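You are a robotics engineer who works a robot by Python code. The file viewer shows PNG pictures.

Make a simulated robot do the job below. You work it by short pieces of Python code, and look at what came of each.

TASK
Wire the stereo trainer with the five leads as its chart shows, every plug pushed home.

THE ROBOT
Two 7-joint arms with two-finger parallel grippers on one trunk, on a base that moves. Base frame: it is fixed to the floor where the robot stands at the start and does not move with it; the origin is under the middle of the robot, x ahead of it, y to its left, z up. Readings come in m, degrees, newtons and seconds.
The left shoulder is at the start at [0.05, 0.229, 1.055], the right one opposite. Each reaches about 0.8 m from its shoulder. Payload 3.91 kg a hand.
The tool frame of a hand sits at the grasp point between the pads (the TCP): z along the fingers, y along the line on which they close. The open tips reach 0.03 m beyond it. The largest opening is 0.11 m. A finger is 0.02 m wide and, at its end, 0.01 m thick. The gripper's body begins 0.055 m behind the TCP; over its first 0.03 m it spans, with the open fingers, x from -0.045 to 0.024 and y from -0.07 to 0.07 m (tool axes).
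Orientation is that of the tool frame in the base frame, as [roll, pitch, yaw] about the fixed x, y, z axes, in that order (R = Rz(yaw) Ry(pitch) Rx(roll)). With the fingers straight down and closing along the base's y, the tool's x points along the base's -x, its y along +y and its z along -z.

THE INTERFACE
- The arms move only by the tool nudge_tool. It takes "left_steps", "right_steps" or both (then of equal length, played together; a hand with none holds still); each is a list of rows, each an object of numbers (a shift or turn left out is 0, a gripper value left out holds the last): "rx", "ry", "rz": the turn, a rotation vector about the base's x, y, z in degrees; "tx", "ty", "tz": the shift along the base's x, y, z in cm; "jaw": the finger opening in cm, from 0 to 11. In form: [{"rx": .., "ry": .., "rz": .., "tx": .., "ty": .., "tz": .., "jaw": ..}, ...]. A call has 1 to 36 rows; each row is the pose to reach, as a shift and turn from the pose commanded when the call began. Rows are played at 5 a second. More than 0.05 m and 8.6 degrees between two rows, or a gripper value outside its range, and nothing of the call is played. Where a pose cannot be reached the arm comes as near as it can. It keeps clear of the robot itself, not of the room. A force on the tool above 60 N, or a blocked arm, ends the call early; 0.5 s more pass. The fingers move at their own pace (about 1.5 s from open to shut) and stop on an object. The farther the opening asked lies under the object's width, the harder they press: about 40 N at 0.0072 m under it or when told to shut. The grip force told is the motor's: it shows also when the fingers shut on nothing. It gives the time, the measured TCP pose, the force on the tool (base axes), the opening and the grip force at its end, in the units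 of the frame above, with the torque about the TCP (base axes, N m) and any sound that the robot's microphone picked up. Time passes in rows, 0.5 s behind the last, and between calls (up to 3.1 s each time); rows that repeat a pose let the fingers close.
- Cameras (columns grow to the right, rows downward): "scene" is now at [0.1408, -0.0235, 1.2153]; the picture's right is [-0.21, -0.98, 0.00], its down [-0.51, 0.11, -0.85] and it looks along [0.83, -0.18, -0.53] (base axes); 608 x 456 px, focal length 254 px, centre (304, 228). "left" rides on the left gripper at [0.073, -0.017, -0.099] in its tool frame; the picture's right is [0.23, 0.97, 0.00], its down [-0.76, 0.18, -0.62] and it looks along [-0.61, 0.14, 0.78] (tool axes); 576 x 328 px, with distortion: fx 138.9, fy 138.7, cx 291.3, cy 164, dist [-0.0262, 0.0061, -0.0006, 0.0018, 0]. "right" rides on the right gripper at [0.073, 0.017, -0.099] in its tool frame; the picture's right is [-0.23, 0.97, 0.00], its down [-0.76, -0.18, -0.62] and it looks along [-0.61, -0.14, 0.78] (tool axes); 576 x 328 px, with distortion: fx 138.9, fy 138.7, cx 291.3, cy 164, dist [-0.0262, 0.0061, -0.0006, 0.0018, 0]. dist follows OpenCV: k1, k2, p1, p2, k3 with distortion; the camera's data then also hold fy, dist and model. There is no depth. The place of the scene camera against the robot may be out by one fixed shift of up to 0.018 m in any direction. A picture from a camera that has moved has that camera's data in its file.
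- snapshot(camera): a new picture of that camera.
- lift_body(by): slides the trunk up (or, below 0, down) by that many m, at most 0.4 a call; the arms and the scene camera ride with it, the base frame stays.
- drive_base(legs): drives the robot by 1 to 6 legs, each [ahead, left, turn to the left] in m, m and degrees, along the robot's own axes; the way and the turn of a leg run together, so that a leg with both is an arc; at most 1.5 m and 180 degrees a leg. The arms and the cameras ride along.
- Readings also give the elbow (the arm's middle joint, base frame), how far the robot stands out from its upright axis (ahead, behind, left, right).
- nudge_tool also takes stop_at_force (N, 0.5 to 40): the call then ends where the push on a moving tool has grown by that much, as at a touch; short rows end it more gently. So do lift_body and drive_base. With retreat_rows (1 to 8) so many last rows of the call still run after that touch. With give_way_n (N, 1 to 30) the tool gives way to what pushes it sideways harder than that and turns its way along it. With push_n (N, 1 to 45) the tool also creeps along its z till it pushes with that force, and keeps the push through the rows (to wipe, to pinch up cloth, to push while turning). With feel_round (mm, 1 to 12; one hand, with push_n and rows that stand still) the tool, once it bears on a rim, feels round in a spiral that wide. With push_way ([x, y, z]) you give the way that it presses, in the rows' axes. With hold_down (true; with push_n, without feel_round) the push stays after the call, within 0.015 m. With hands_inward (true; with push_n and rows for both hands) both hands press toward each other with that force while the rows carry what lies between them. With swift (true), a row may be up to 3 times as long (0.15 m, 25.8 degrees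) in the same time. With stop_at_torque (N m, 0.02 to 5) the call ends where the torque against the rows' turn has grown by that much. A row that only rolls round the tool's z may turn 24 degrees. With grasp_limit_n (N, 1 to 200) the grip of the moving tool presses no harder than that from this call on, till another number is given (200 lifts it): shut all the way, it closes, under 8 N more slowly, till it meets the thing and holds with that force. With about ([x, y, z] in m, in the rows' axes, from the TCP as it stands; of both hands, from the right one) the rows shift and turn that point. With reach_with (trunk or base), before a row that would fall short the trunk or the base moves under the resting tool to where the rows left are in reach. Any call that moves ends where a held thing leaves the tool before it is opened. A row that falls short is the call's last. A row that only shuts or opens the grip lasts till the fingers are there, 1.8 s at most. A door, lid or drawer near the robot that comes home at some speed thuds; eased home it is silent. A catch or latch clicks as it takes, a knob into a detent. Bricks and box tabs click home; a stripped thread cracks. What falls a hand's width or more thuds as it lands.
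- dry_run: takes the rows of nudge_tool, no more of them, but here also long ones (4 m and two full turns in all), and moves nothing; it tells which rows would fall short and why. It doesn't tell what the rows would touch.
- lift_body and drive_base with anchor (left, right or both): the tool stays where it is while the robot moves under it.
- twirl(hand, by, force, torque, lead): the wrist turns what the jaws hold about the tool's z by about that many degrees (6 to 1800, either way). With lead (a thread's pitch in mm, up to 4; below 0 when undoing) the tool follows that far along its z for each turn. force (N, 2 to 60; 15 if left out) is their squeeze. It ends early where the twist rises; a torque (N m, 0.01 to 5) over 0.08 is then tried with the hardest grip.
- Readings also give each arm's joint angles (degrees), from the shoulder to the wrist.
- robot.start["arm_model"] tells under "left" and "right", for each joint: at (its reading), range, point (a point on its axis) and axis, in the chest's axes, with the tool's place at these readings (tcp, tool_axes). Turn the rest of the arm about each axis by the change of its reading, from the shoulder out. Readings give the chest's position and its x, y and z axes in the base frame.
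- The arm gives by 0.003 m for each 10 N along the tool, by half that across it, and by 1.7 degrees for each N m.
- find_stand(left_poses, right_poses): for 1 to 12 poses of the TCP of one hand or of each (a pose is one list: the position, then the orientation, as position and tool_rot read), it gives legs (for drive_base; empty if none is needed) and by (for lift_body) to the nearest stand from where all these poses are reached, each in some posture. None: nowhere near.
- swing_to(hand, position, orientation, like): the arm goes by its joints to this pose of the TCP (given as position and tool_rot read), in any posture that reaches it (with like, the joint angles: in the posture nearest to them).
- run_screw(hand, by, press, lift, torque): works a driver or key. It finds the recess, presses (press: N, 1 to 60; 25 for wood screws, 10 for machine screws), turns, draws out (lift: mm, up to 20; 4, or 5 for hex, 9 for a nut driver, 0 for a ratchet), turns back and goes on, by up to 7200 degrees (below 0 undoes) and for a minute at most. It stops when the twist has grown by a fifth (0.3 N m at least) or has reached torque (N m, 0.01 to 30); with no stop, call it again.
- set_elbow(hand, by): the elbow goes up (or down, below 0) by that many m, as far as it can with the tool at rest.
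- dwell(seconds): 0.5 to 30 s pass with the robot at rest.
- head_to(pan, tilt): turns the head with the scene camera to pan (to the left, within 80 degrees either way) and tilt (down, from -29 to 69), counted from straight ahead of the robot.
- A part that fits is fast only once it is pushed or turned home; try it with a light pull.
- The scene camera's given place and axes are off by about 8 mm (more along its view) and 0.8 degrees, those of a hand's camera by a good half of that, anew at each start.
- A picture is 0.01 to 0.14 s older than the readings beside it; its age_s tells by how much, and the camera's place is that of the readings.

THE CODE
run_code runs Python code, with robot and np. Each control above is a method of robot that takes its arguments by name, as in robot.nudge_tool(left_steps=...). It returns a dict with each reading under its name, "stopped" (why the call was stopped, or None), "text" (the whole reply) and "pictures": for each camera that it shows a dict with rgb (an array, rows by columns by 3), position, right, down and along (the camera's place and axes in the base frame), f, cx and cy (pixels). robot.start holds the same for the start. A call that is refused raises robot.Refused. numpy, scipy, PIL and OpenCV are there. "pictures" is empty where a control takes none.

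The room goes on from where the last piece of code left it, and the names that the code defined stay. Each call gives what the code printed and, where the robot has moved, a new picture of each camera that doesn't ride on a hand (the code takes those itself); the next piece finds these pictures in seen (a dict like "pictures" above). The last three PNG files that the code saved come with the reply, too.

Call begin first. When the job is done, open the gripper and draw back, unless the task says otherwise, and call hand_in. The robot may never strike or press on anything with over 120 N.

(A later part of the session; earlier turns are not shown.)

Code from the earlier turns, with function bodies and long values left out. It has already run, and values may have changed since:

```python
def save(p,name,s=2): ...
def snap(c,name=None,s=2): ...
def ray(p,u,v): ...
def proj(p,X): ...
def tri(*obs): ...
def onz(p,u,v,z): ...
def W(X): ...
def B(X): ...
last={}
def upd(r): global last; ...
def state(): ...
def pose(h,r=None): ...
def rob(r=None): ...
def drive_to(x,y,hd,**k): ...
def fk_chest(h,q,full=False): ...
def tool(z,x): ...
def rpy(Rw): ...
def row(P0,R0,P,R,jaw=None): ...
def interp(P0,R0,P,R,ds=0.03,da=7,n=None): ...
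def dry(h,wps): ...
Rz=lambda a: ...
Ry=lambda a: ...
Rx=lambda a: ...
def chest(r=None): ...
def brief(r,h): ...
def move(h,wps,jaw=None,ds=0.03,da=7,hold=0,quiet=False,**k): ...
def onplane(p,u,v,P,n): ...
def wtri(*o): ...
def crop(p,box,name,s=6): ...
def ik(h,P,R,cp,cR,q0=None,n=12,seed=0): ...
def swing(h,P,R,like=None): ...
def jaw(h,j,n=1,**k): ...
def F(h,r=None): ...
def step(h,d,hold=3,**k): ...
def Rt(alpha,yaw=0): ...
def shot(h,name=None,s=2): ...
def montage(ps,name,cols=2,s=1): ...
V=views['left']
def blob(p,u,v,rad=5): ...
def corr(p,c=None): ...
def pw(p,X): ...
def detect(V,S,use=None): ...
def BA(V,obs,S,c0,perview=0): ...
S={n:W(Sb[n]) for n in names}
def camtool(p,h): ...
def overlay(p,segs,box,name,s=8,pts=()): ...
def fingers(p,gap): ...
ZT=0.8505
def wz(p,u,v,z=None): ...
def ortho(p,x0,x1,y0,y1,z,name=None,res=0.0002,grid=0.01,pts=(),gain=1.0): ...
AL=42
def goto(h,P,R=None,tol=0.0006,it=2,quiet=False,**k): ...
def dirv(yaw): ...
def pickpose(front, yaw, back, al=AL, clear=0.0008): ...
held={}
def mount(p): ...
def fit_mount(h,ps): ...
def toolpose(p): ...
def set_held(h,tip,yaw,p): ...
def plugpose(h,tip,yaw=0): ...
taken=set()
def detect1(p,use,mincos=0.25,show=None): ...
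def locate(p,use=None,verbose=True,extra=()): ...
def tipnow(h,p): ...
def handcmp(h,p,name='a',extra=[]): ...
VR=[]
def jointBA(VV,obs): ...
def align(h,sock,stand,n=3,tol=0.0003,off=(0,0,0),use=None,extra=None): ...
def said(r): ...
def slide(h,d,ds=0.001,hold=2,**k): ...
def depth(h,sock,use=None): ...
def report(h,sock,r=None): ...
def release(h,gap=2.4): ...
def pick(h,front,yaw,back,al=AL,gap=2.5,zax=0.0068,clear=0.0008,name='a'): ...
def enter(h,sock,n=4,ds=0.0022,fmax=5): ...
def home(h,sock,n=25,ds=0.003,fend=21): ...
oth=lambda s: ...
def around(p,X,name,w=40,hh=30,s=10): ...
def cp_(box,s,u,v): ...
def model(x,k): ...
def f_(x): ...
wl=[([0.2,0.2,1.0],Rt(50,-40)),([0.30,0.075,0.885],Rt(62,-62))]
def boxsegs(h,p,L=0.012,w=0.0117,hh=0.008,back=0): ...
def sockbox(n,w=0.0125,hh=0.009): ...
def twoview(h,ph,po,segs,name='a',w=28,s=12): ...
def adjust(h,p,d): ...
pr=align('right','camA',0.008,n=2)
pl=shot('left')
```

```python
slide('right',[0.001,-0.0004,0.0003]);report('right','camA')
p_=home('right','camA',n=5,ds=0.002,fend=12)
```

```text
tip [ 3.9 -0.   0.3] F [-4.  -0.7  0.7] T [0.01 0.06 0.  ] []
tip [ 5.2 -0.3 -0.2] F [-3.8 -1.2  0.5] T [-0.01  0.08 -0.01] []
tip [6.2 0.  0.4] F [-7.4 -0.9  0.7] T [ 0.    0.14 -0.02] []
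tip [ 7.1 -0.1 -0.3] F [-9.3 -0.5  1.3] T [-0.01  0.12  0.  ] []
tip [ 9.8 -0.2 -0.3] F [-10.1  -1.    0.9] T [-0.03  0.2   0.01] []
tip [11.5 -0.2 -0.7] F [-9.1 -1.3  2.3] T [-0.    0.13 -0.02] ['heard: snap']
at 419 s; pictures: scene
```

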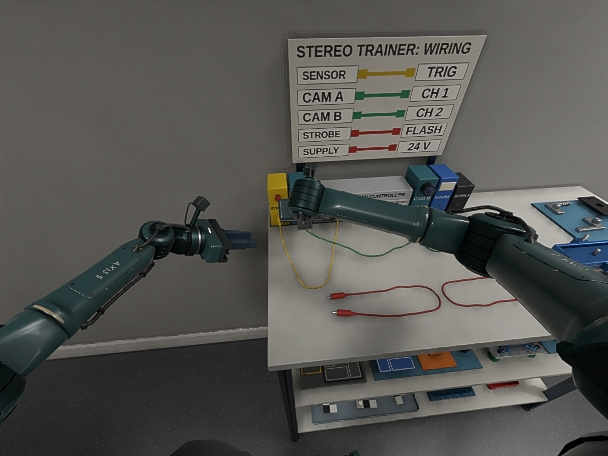

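```python
p_=home('right','camA',n=6,ds=0.0015,fend=19)
release('right',2.6);taken.add('camA')
pl=shot('left');crop(pl,(260,20,360,100),'a',9)
move('right',[([0.2,-0.2,1.03],Rt(AL,20))])
move('left',[([0.2,0.2,1.0],Rt(50,-40)),([0.06,0.3,1.05],Rt(42,-20))])
drive_to(-0.30,-0.30,15,stop_at_force=10)
sc=shot('scene','b')
```

```text
tip [11.5  0.1  0.1] F [-10.5  -0.2   0.8] T [0.02 0.16 0.02] []
tip [11.9 -0.1 -1. ] F [-15.4  -0.8   1. ] T [-0.    0.22 -0.03] []
tip [11.7 -0.  -0.6] F [-17.7  -2.8   1.1] T [-0.02  0.28  0.03] []
tip [11.6  0.1 -0.2] F [-22.7  -3.1   1.9] T [-0.05  0.3  -0.01] []
relaxed [-2.2  1.8 -0.5]
right t=426 stop: None P [ 0.3444 -0.0782  0.9137] z [ 0.67 -0.   -0.75] x [ 0.75 -0.01  0.67] F [-0.4  0.3  0. ] gap 0.0257 gf 0.1 q [59.0, 34.2, -68.5, 89.7, -153.9, 75.6, 69.5]
   >> right joints allow a turn about the tool's z of: [110.0, -280.0]
right t=430 stop: None P [ 0.2829 -0.0766  0.9648] z [ 0.67 -0.   -0.74] x [ 0.74 -0.    0.67] F [-0.2 -0.5 -0.4] gap 0.0257 gf 0.0 q [60.0, 38.3, -66.5, 107.1, -151.9, 88.9, 73.9]
   >> right joints allow a turn about the tool's z of: [110.0, -290.0]
right t=432 stop: None P [ 0.2005 -0.2011  1.029 ] z [ 0.63  0.23 -0.74] x [0.69 0.27 0.67] F [-0.3  0.1  0.4] gap 0.0257 gf 0.0 q [55.7, 77.4, -55.7, 134.7, -127.8, 69.0, 53.9]
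   >> right joints allow a turn about the tool's z of: [120.0, -230.0]
left t=435 stop: None P [0.0579 0.3009 1.0509] z [ 0.63 -0.23 -0.74] x [ 0.7  -0.26  0.67] F [-0.4 -0.  -0.2] gap 0.0244 gf 0.1 q [90.4, 79.7, -88.6, 131.2, -103.3, 51.4, 21.7]
   >> left joints allow a turn about the tool's z of: [190.0, -150.0]
drive None (array([-0.2972, -0.3032]), np.float64(15.349999999999998))
at 441 s; pictures: scene, a.png, b.png
```

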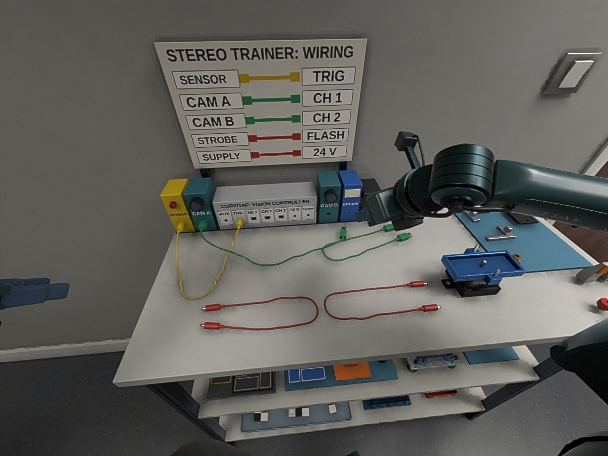

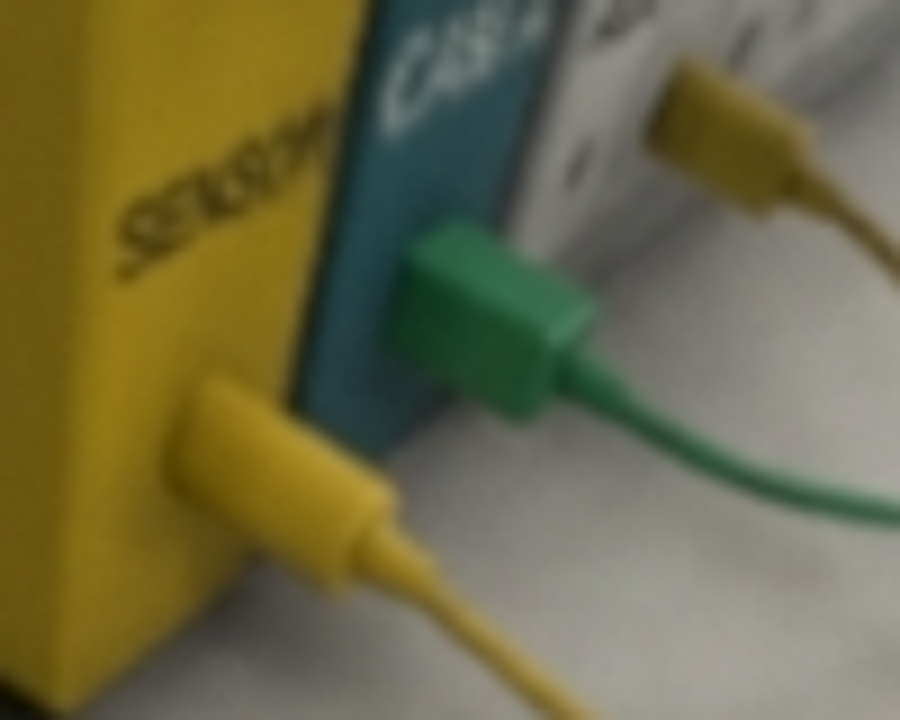

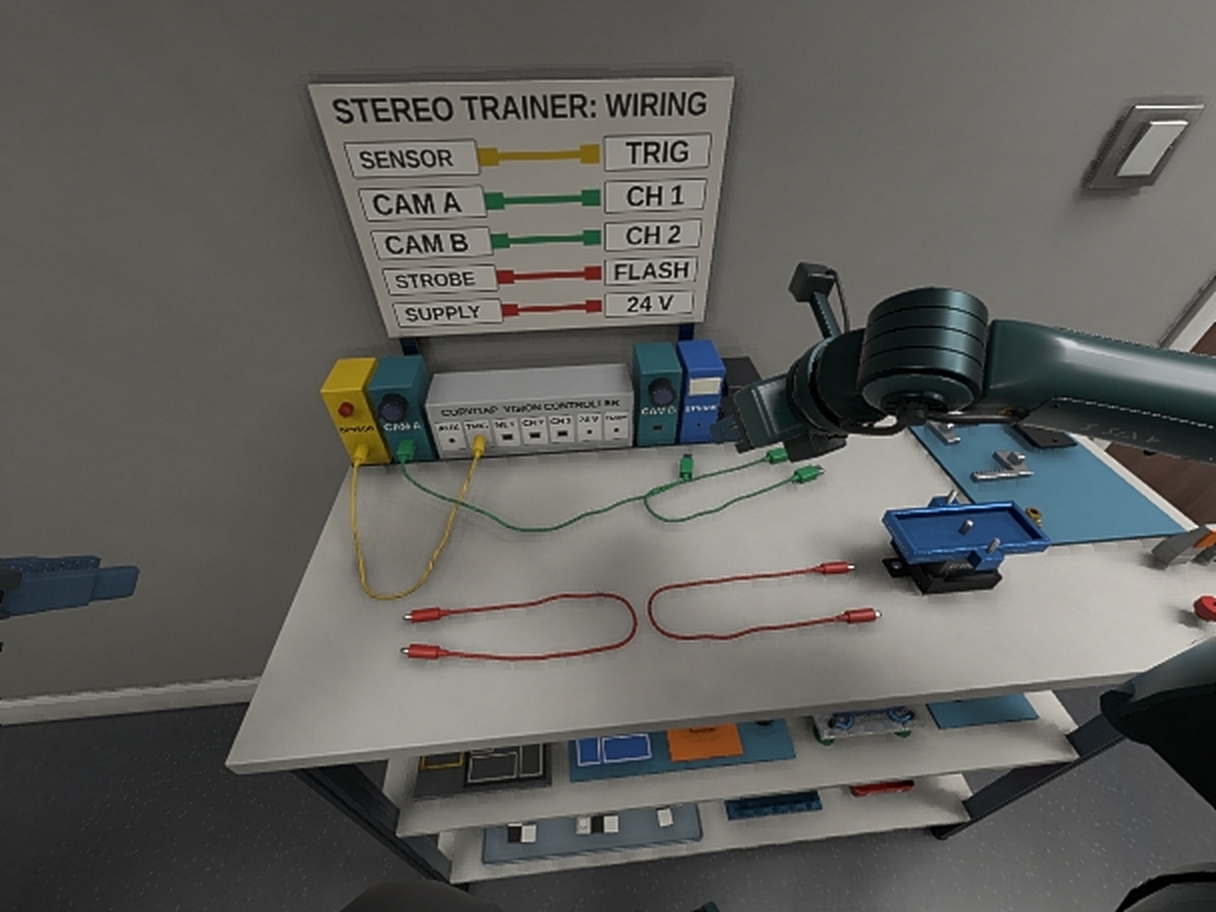

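```python
wp=[([0.27,-0.47,0.94],Rt(AL,0))]
dry('right',wp);move('right',wp,jaw=5,hold=2);print('elbow',W(last['right_elbow']))
state();g1=locate(shot('right','a'))
ortho(g1,0.22,0.39,-0.68,-0.38,ZT+0.007,'b',res=0.00022);
```

```text
every row is in reach
right t=442 stop: None P [ 0.2693 -0.4692  0.9381] z [ 0.67 -0.   -0.74] x [ 0.74 -0.    0.67] F [0.6 0.4 0.3] gap 0.0498 gf 0.0 q [48.4, 62.6, -61.5, 118.0, -149.9, 74.1, 71.8]
   >> right joints allow a turn about the tool's z of: [130.0, -260.0]
elbow [-0.0002 -0.7372  1.0847]
loc ['ch1', 'v24', 'flash', 'camB', 'strobe'] shift [0.26 0.26 0.52] res [-0.03 -0.   -0.01 -0.08 -0.03  0.01  0.09  0.09 -0.04 -0.04]
at 442 s; pictures: scene, a.png, b.png
```

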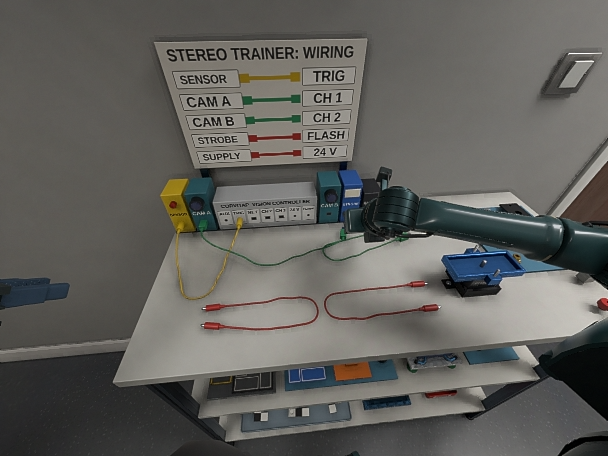

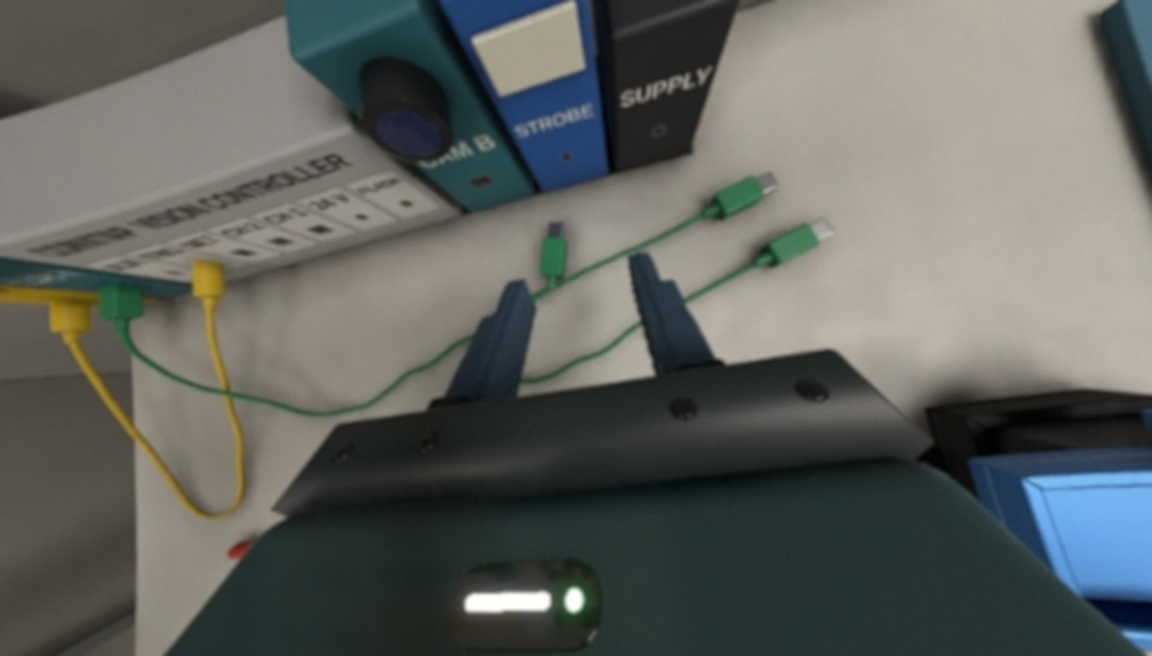

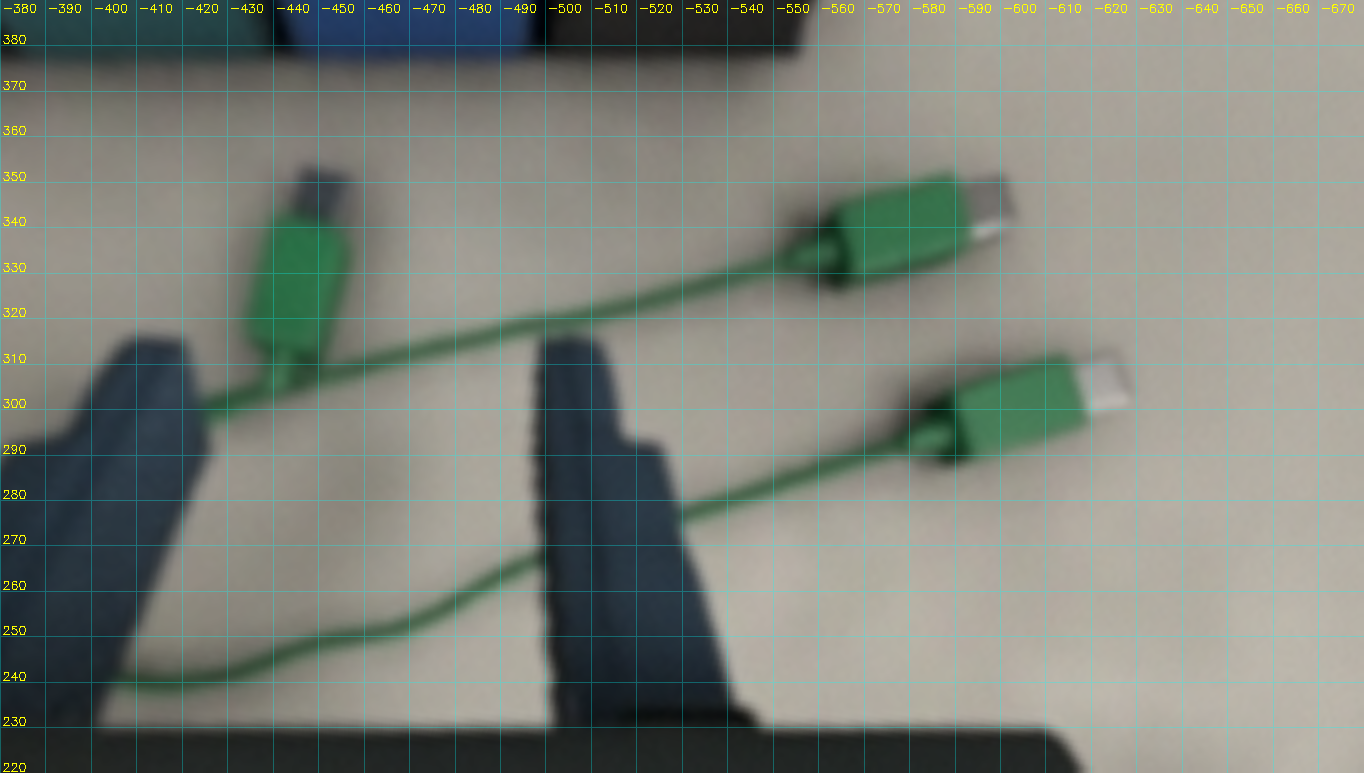

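```python
move('right',[([0.22,-0.415,0.90],Rt(AL,0))],jaw=7,hold=2);print('elbow',W(last['right_elbow']))
state();g1=locate(shot('right'))
ortho(g1,0.22,0.37,-0.50,-0.34,ZT+0.004,'b',res=0.00015);
```

```text
right t=444 stop: None P [ 0.2211 -0.4152  0.9008] z [ 0.67 -0.   -0.75] x [ 0.75 -0.    0.67] F [-0.1 -0.1 -0.4] gap 0.0698 gf 0.0 q [44.9, 54.3, -66.9, 122.1, -160.1, 82.1, 80.6]
   >> right joints allow a turn about the tool's z of: [100.0, -290.0]
elbow [ 0.0132 -0.7051  1.0519]
loc ['ch2', 'ch1', 'v24', 'flash', 'camB'] shift [-0.06  0.55 -0.89] res [ 0.03 -0.01  0.02  0.04 -0.01 -0.08 -0.05 -0.05 -0.01  0.13]
at 444 s; pictures: scene, b.png
```

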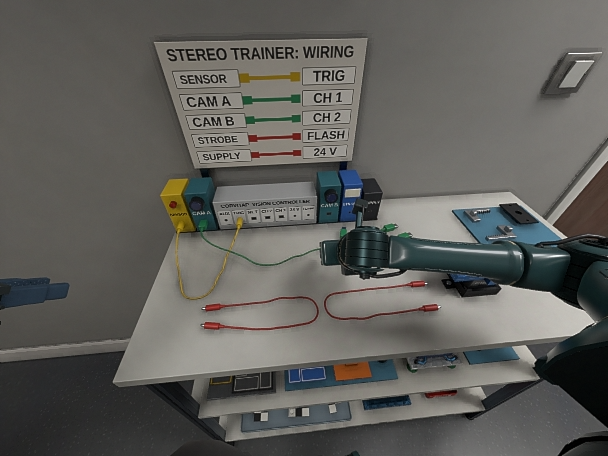

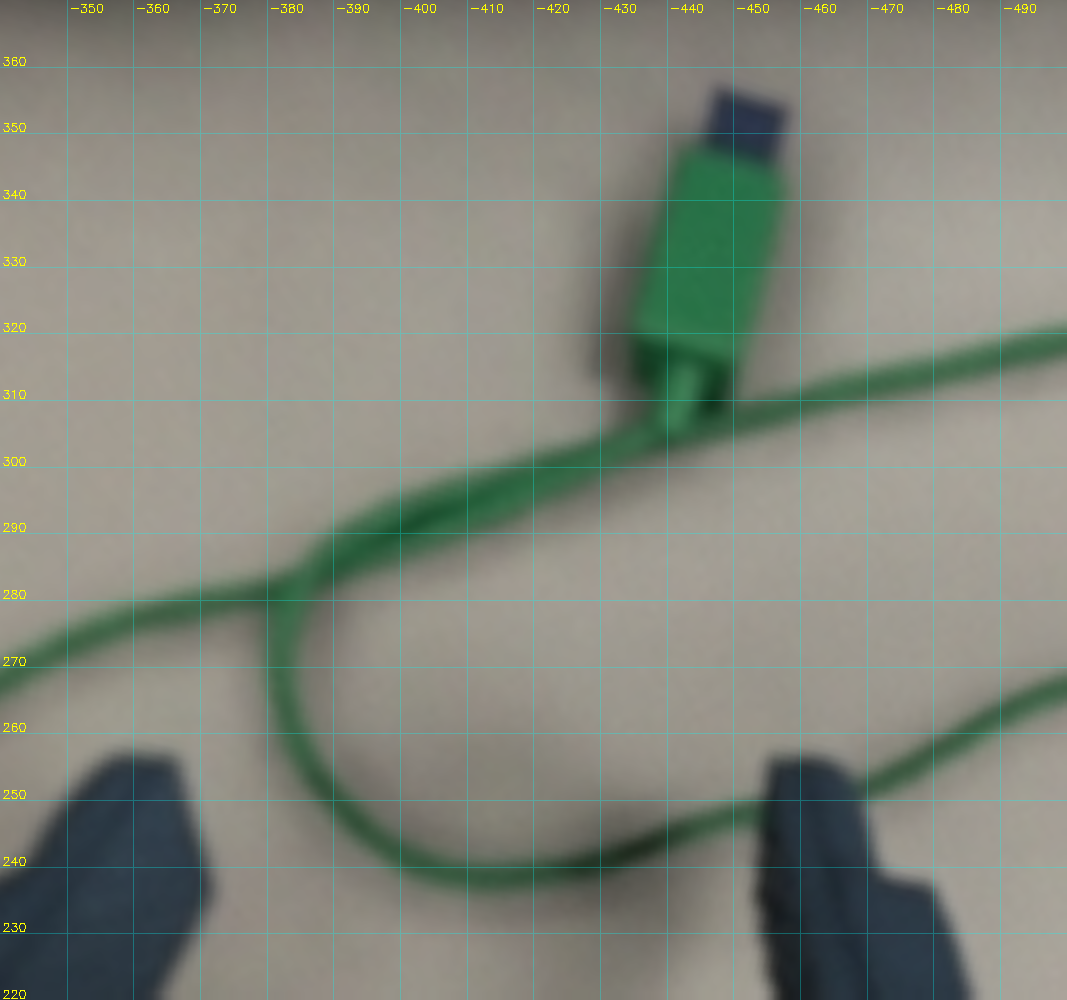

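```python
Pp,Rp=pickpose([0.340,-0.448],-14,0.0185)
wp=[(Pp+[-0.01,0,0.04],Rp),(Pp+[0,0,0.022],Rp)]
dry('right',wp+[(Pp,Rp)])
move('right',wp,jaw=2.8,hold=2,stop_at_force=6);print('elbow',W(last['right_elbow']))
state();g1=locate(shot('right'))
ortho(g1,0.295,0.365,-0.49,-0.41,ZT+0.0125,'a',res=0.0001);
```

```text
every row is in reach
right t=449 stop: None P [ 0.3091 -0.441   0.9029] z [ 0.65 -0.16 -0.74] x [ 0.72 -0.17  0.67] F [0.3 0.5 0.2] gap 0.0284 gf 0.1 q [49.7, 47.2, -63.1, 102.6, -157.7, 82.8, 79.8]
   >> right joints allow a turn about the tool's z of: [100.0, -290.0]
elbow [ 0.0367 -0.6691  1.047 ]
loc ['net', 'ch2', 'ch1', 'v24', 'flash', 'camB', 'strobe'] shift [1.75 0.05 0.3 ] res [ 0.04 -0.08 -0.06  0.01 -0.01  0.04  0.01 -0.03 -0.08  0.    0.19  0.04 -0.05 -0.02]
at 450 s; pictures: scene, a.png
```

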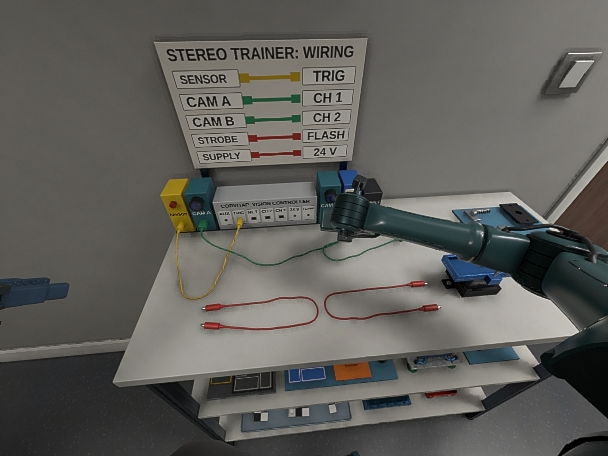

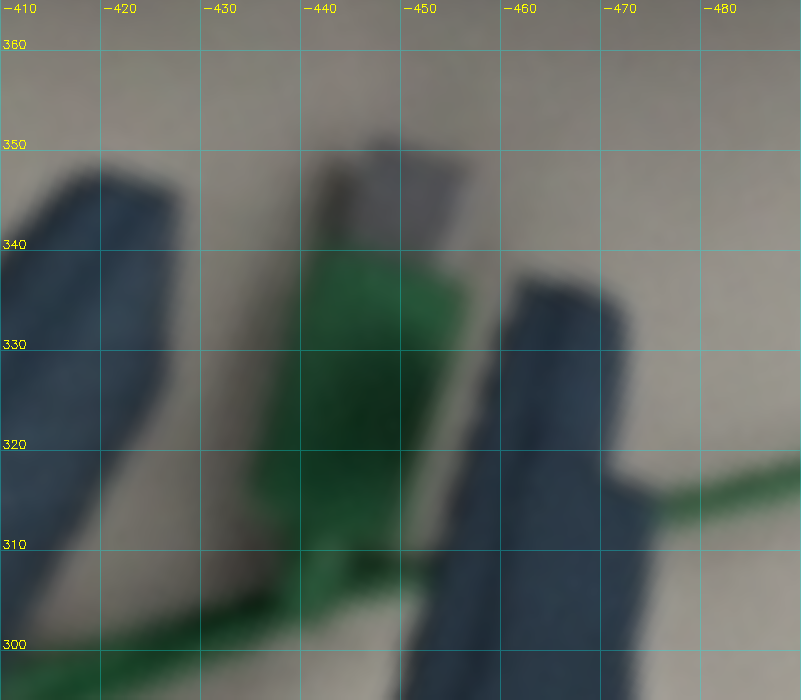

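```python
g3=pick('right',[0.3385,-0.449],-14,0.0185,gap=2.6,zax=0.0105)
g3=locate(g3)
ortho(g3,0.295,0.365,-0.49,-0.41,ZT+0.0102,'a',res=0.0001);
```

```text
[] [-0.   0.2 -0. ]
right t=455 stop: None P [ 0.3088 -0.4425  0.8803] z [ 0.65 -0.16 -0.74] x [ 0.72 -0.18  0.67] F [ 0.1 -0.1  0.2] gap 0.0156 gf 40.3 q [47.8, 46.5, -63.9, 100.7, -159.9, 80.6, 81.1]
   >> right joints allow a turn about the tool's z of: [90.0, -290.0]
pose err [-1.4 -0.2  0.2] [ 0.5 -1.   0. ]
loc ['net', 'ch2', 'ch1', 'v24', 'flash', 'camB', 'strobe'] shift [ 1.08 -0.37  0.13] res [ 0.03 -0.04  0.05  0.04 -0.07  0.06 -0.09 -0.06  0.01 -0.08  0.11  0.07 -0.03 -0.03]
at 455 s; pictures: scene, a.png
```

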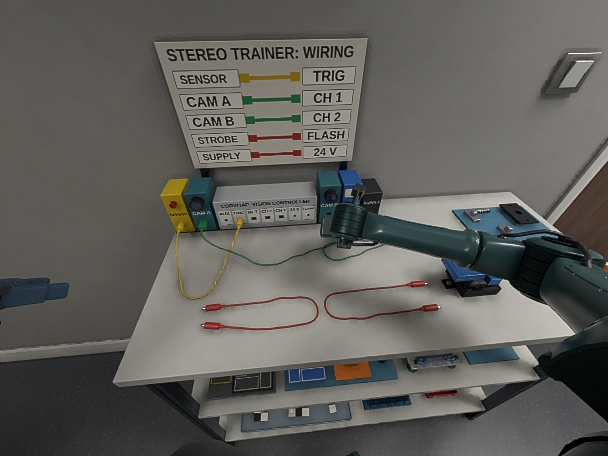

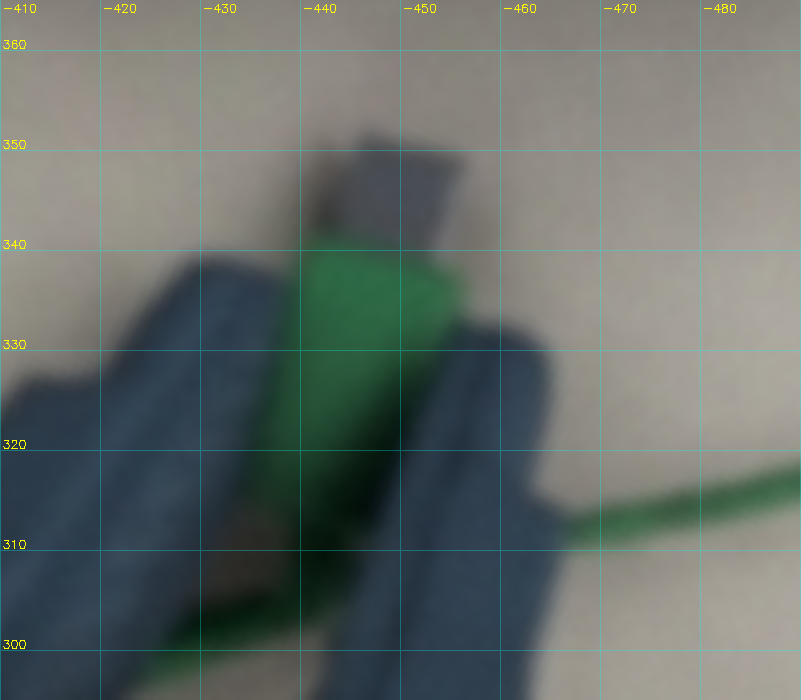

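```python
set_held('right',[0.3503,-0.4512,ZT+0.006],-14,g3)
P,R=pose('right')
move('right',[(P+[-0.01,0,0.04],R),([0.25,-0.42,0.98],Rt(AL,5)),([0.23,-0.33,0.98],Rt(AL,15))],ds=0.015)
print('elbow',W(last['right_elbow']))
wl=[([0.15,-0.08,1.0],Rt(50,-40)),([0.24,-0.13,0.93],Rt(55,-60))]
dry('left',wl)
move('left',wl,hold=2)
pl=shot('left','a')
```

```text
tip in tool [15.9332 -1.6122 46.8022] alpha 42.046319300180535 side -0.0413727120831926
right t=459 stop: None P [ 0.2282 -0.3273  0.9798] z [ 0.65  0.17 -0.75] x [0.72 0.19 0.67] F [-0.1  0.4 -0.5] gap 0.0156 gf 39.7 q [57.1, 43.6, -64.5, 120.5, -148.4, 86.5, 66.4]
   >> right joints allow a turn about the tool's z of: [130.0, -290.0]
elbow [ 0.0596 -0.6489  1.0607]
every row is in reach
left t=462 stop: None P [ 0.2406 -0.1303  0.9302] z [ 0.4  -0.71 -0.57] x [ 0.29 -0.5   0.82] F [0.8 0.4 0.2] gap 0.0244 gf 0.0 q [68.6, 31.9, -82.1, 78.1, -67.1, 38.9, -50.8]
   >> left joints allow a turn about the tool's z of: [120.0, -290.0]
at 462 s; pictures: scene, a.png
```

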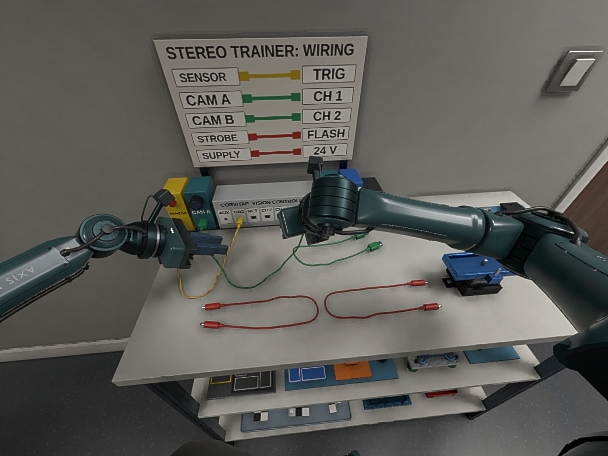

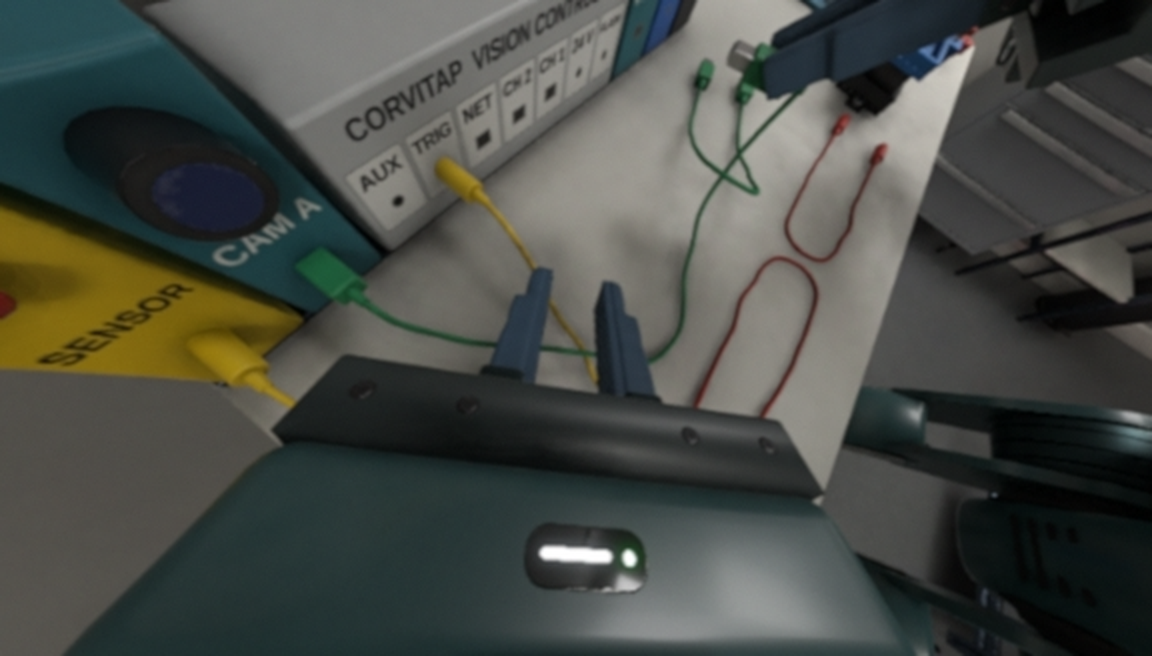

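```python
P,R=plugpose('right',S['ch1']+[-0.02,0,0])
wp=[(P+[-0.03,0,0.02],R),(P,R)]
dry('right',wp+[(P+[0.035,0,0],R)])
move('right',wp,ds=0.015,hold=2,stop_at_force=6)
move('left',[([0.27,-0.15,0.915],Rt(58,-58))],hold=2,stop_at_force=5)
pr=align('right','ch1',0.012,n=2)
pl=locate(shot('left'),oth('ch1'));save(pr,'b')
twoview('right',pr,pl,boxsegs('right',pr)+sockbox('ch1'),w=22,s=15)
```

```text
every row is in reach
right t=467 stop: None P [ 0.3138 -0.2846  0.913 ] z [ 0.67  0.   -0.74] x [0.74 0.   0.67] F [ 0.   0.1 -0.4] gap 0.0156 gf 39.8 q [59.1, 27.4, -71.3, 90.7, -157.8, 81.1, 75.1]
   >> right joints allow a turn about the tool's z of: [100.0, -290.0]
left t=469 stop: None P [ 0.2703 -0.1503  0.9152] z [ 0.45 -0.72 -0.53] x [ 0.28 -0.45  0.85] F [-0.1 -0.3 -0.2] gap 0.0244 gf 0.0 q [65.0, 24.9, -79.5, 68.8, -65.5, 36.4, -56.2]
   >> left joints allow a turn about the tool's z of: [120.0, -290.0]
loc ['aux', 'net', 'ch2', 'ch1', 'v24', 'flash', 'camB'] shift [-0.1  -0.37 -0.07] res [-0.04 -0.    0.21 -0.03  0.05 -0.01 -0.03  0.01 -0.09 -0.04 -0.26 -0.03  0.33  0.12]
tip err mm [-6.68 -1.95 -0.39] rot err [ 0.09  0.33 -0.1 ]
tip err mm [ 0.16 -0.57  0.3 ] rot err [ 0.01  0.3  -0.19]
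tip err mm [0.27 0.41 0.19]
loc ['aux', 'net', 'ch2', 'v24'] shift [-0.37 -0.94  0.54] res [-0.06 -0.02  0.1  -0.    0.08  0.04 -0.04 -0.05]
at 472 s; pictures: scene, b.png, a.png
```

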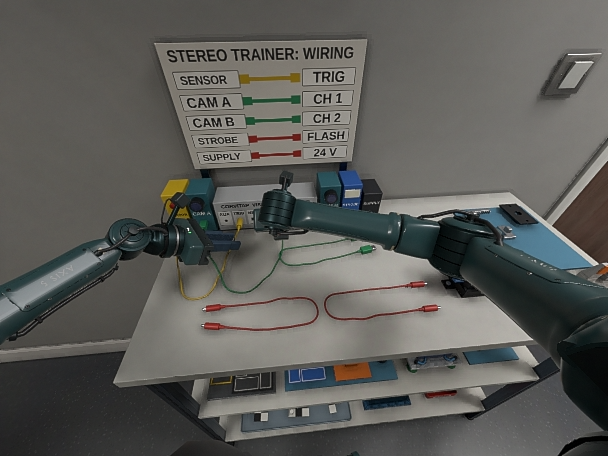

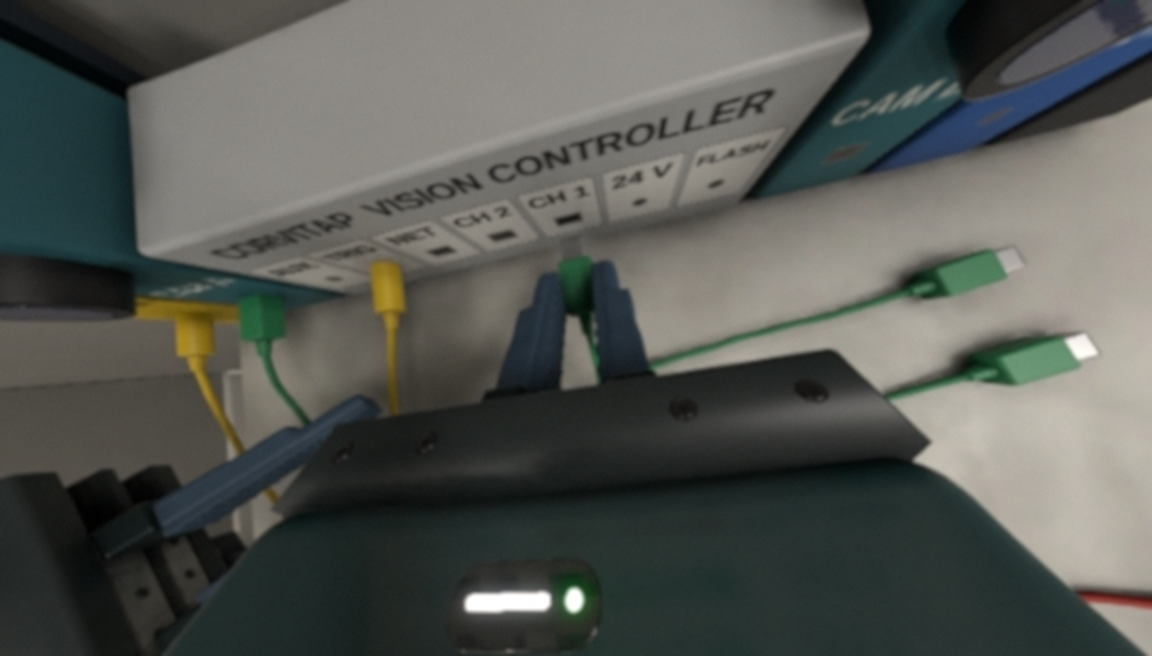

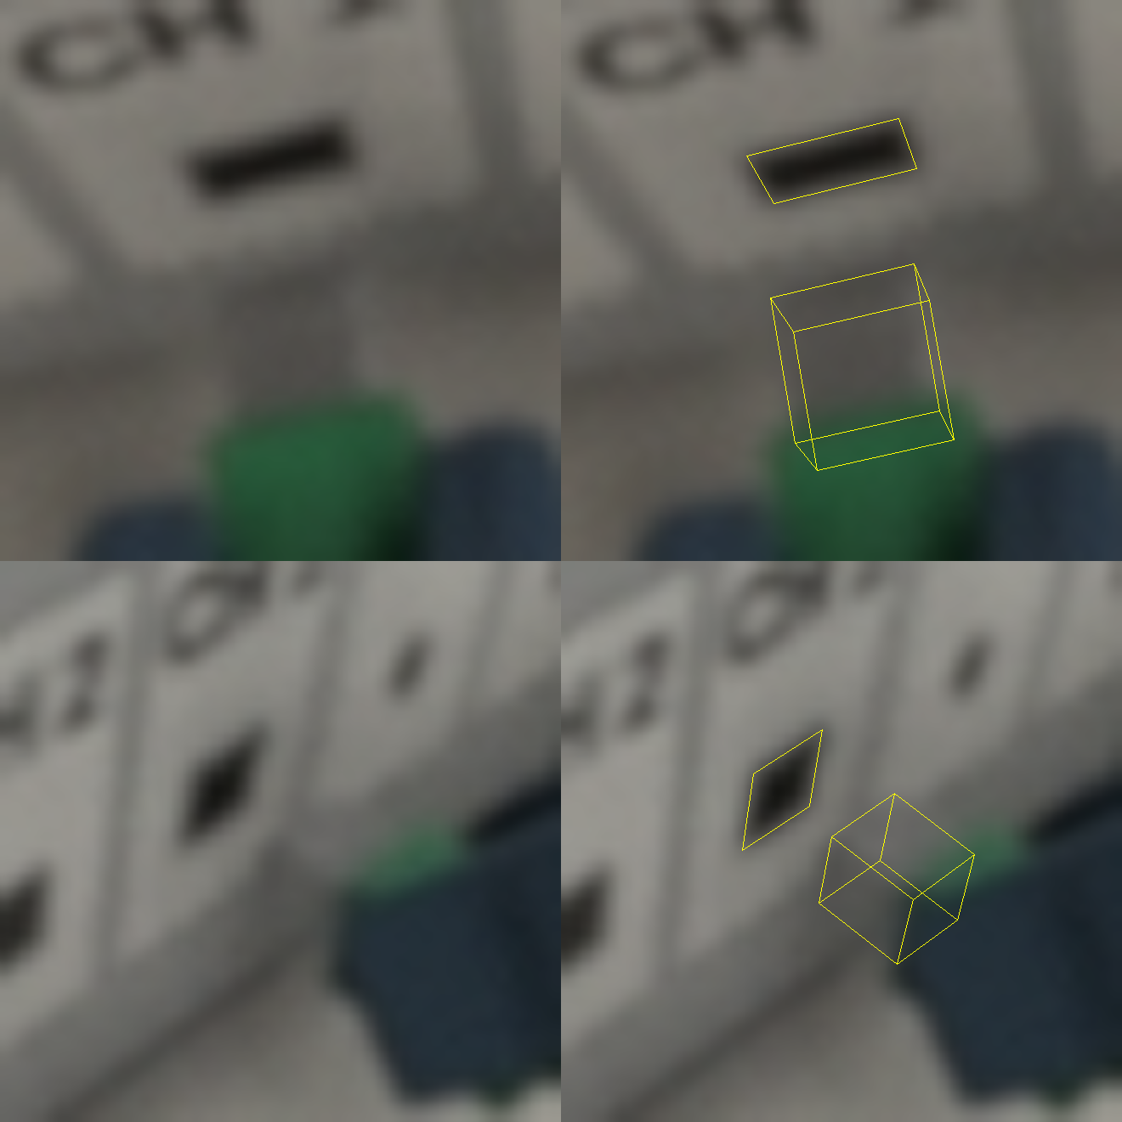

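```python
move('left',[([0.22,-0.10,0.95],None)],quiet=True)
pr=align('right','ch1',0.004,n=2,off=(0,-0.0002,0),use=oth('ch1'))
ok,p_=enter('right','ch1',n=4,ds=0.0016,fmax=5)
if ok: p_=home('right','ch1',n=14,ds=0.002,fend=19)
```

```text
loc ['aux', 'net', 'ch2', 'v24', 'flash'] shift [ 0.32 -0.72  0.73] res [ 0.01 -0.04  0.01  0.02 -0.08  0.05  0.08 -0.04 -0.   -0.02]
tip err mm [-7.62  0.5  -0.02] rot err [-0.03  0.27 -0.2 ]
tip err mm [-0.27 -0.22  0.74] rot err [-0.02  0.34 -0.18]
tip err mm [-0.25 -0.28 -0.43]
tip [-2.6 -0.6 -0.5] F [-0.1 -0.3 -0.3] T [ 0.02 -0.01 -0.01] []
tip [-1.1 -0.2  0.6] F [ 0.1 -0.1 -0.1] T [-0.01 -0.01 -0.01] []
tip [-0.1 -0.2  0.3] F [-0.2  0.5 -0.6] T [-0.02  0.06  0.03] []
tip [ 1.1  0.1 -0. ] F [-1.8  0.5 -0.3] T [-0.01  0.09  0.03] []
tip [ 3.   0.2 -0.3] F [-4.5  0.6 -0.5] T [0.05 0.1  0.03] []
tip [ 4.8  0.1 -0. ] F [-3.8  0.4  0. ] T [0.01 0.11 0.05] []
tip [5.8 0.3 0.2] F [-6.1 -0.6  0.8] T [-0.03  0.13  0.03] []
tip [ 7.   0.4 -0. ] F [-10.   -0.9   2. ] T [-0.01  0.14 -0.02] []
tip [9.2 0.4 0.7] F [-9.1 -0.3  0.1] T [-0.02  0.18  0.01] []
tip [11.2  0.7  0.5] F [-8.9 -0.6  0.2] T [ 0.03  0.19 -0.01] ['heard: snap']
tip [11.3  0.7  0.3] F [-11.6  -1.    0.4] T [-0.02  0.21  0.  ] []
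tip [11.3  0.7  0.3] F [-14.2  -1.2   0.7] T [-0.07  0.24 -0.04] []
tip [11.3  0.8  0.2] F [-18.4  -1.9   0.7] T [-0.04  0.27 -0.1 ] []
tip [11.4  0.8  0.1] F [-20.4  -3.    0.6] T [-0.05  0.34 -0.11] []
at 491 s; pictures: scene
```

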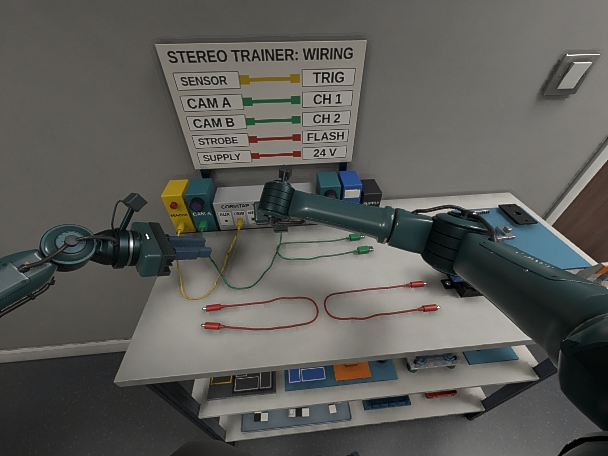

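```python
release('right',2.5);taken.add('ch1')
move('right',[([0.2,-0.48,1.04],Rt(AL,20)),([0.17,-0.6,1.06],Rt(AL,30))])
move('left',[([0.18,-0.10,1.02],Rt(AL,-45))])
drive_to(-0.30,-0.42,-10,stop_at_force=10)
robot.head_to(pan=8,tilt=42);state()
brief(last,'left');brief(last,'right')
sc=shot('scene','b');ortho(sc,0.05,0.42,-0.7,0.0,0.848,'a',res=0.0005,grid=0.05);
```

```text
relaxed [-0.4  2.2 -0.7]
right t=494 stop: None P [ 0.3443 -0.2843  0.9125] z [ 0.67  0.   -0.74] x [0.74 0.   0.67] F [-0.   0.7 -0.2] gap 0.0248 gf 0.0 q [60.7, 25.5, -70.4, 83.4, -156.4, 76.8, 71.5]
   >> right joints allow a turn about the tool's z of: [110.0, -280.0]
right t=498 stop: None P [ 0.285  -0.2838  0.9637] z [ 0.67  0.   -0.74] x [0.74 0.   0.67] F [-0.1 -0.3  0.1] gap 0.0248 gf 0.0 q [63.0, 29.4, -70.3, 100.7, -153.7, 90.4, 76.7]
   >> right joints allow a turn about the tool's z of: [100.0, -290.0]
right t=501 stop: None P [ 0.1693 -0.5989  1.0617] z [ 0.58  0.33 -0.74] x [0.65 0.37 0.67] F [-0.6  0.4  0.4] gap 0.0248 gf 0.0 q [58.1, 113.8, -62.0, 130.4, -86.2, 38.8, 7.1]
   >> right joints allow a turn about the tool's z of: [160.0, -180.0]
left t=502 stop: None P [ 0.1782 -0.0997  1.0184] z [ 0.48 -0.47 -0.74] x [ 0.52 -0.53  0.67] F [-0.4  0.2  0.9] gap 0.0244 gf 0.0 q [91.7, 44.6, -96.2, 105.5, -91.5, 42.8, 1.4]
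   >> left joints allow a turn about the tool's z of: [170.0, -170.0]
drive None (array([-0.2982, -0.418 ]), np.float64(-9.650000000000006))
left t=510 stop: None P [ 0.2179 -0.4329  1.019 ] z [ 0.24 -0.63 -0.74] x [ 0.26 -0.7   0.67] F [ 0.2 -0.4 -0.2] gap 0.0244 gf 0.1 q [91.7, 44.5, -96.1, 105.4, -91.2, 42.9, 1.2]
right t=510 stop: None P [-0.0004 -0.883   1.0618] z [ 0.67  0.06 -0.74] x [0.74 0.06 0.67] F [0.1 0.3 0.4] gap 0.0248 gf 0.0 q [58.0, 113.7, -61.9, 130.4, -86.3, 39.0, 7.2]
at 510 s; pictures: scene, b.png, a.png
```

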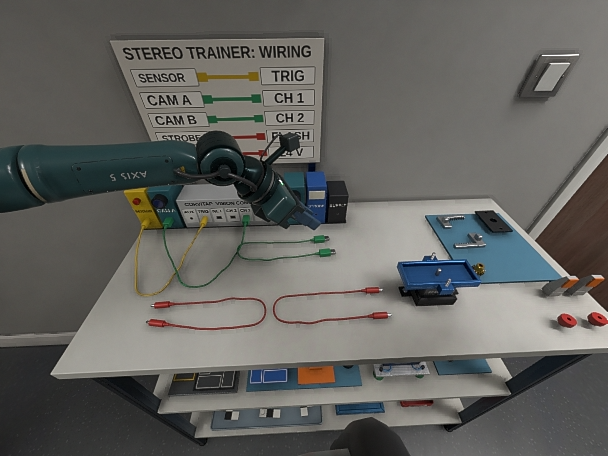

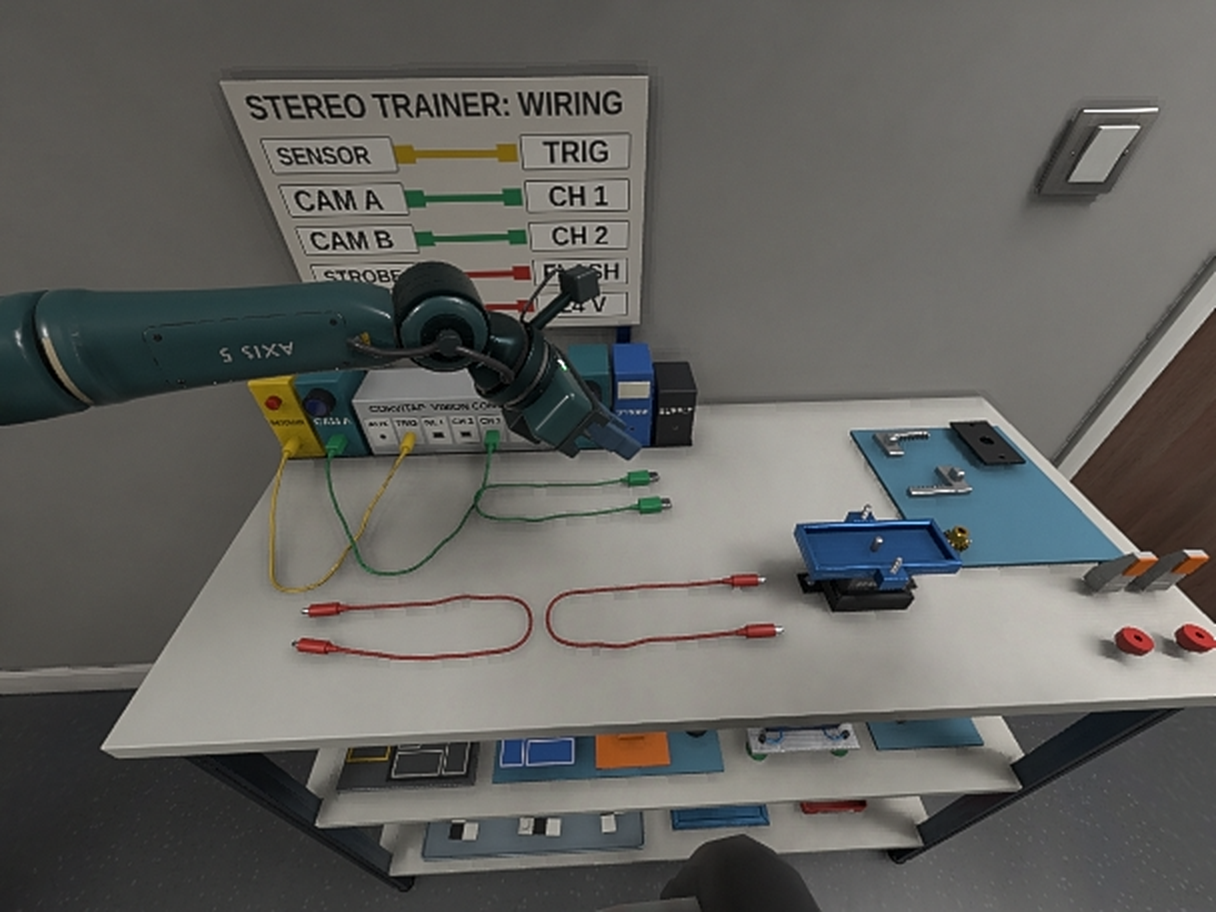

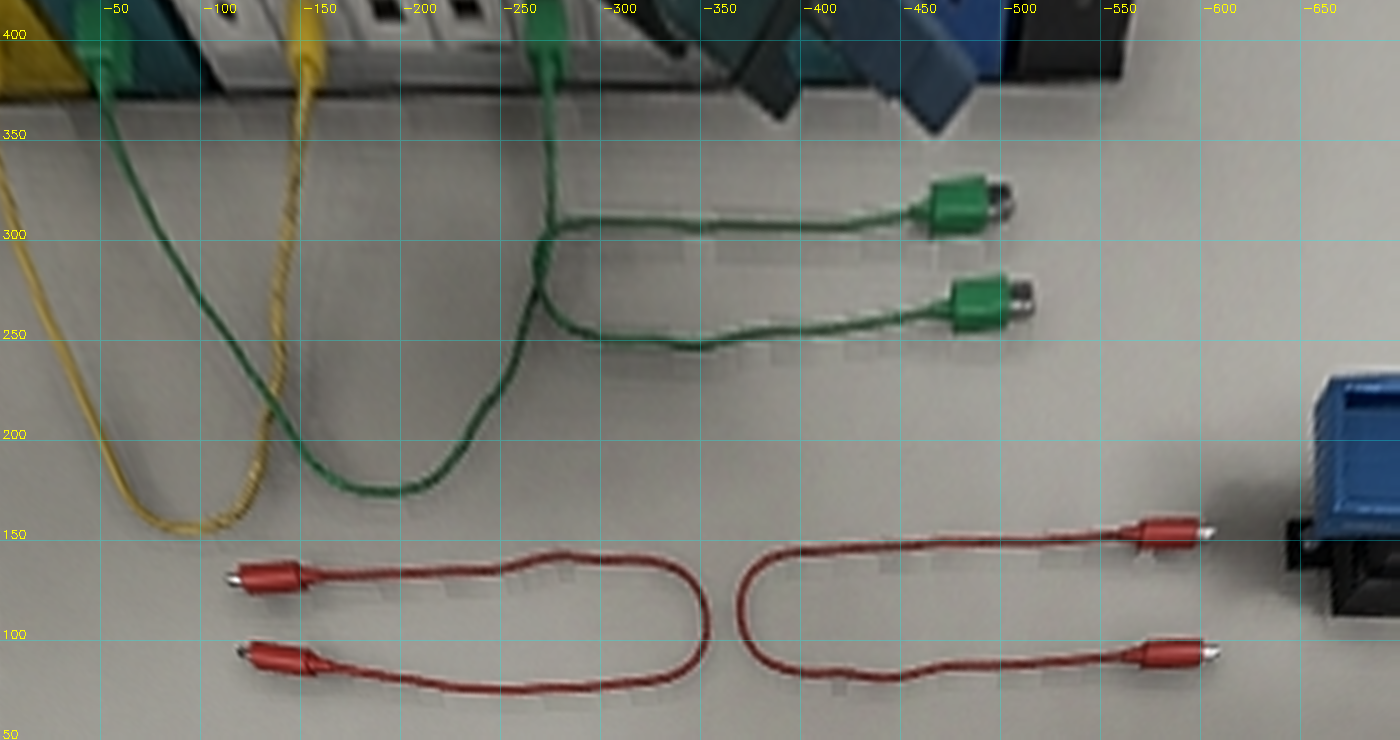

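```python
print(wtri((corr(VR[0]),193/1.3,62/1.3),(corr(VR[3]),(1261-749)/1.3,(358-286)/1.3),(corr(V[7]),(1297-749)/1.3,(922-858)/1.3),(corr(VR[1]),(972-749)/1.3,136/1.3)))
move('left',[([0.255,-0.45,0.94],Rt(AL,-55))],jaw=5,hold=2)
state();g1=locate(shot('left','b'))
ortho(g1,0.24,0.35,-0.54,-0.43,ZT+0.0125,'a',res=0.00012);
```

```text
(array([ 0.3631, -0.4121,  0.9531]), [0.001, 0.0005, 0.0006, 0.0008])
left t=511 stop: None P [ 0.2539 -0.4494  0.9396] z [ 0.38 -0.55 -0.74] x [ 0.42 -0.61  0.67] F [ 0.9 -0.4 -0.5] gap 0.0505 gf 0.0 q [83.5, 36.9, -99.6, 97.5, -114.7, 37.9, 26.1]
   >> left joints allow a turn about the tool's z of: [260.0, -200.0]
loc ['ch2', 'v24', 'flash', 'camB', 'strobe'] shift [-0.37  0.05 -0.27] res [-0.02  0.02  0.03 -0.07 -0.08  0.04  0.18 -0.1  -0.04  0.16]
at 512 s; pictures: scene, b.png, a.png
```

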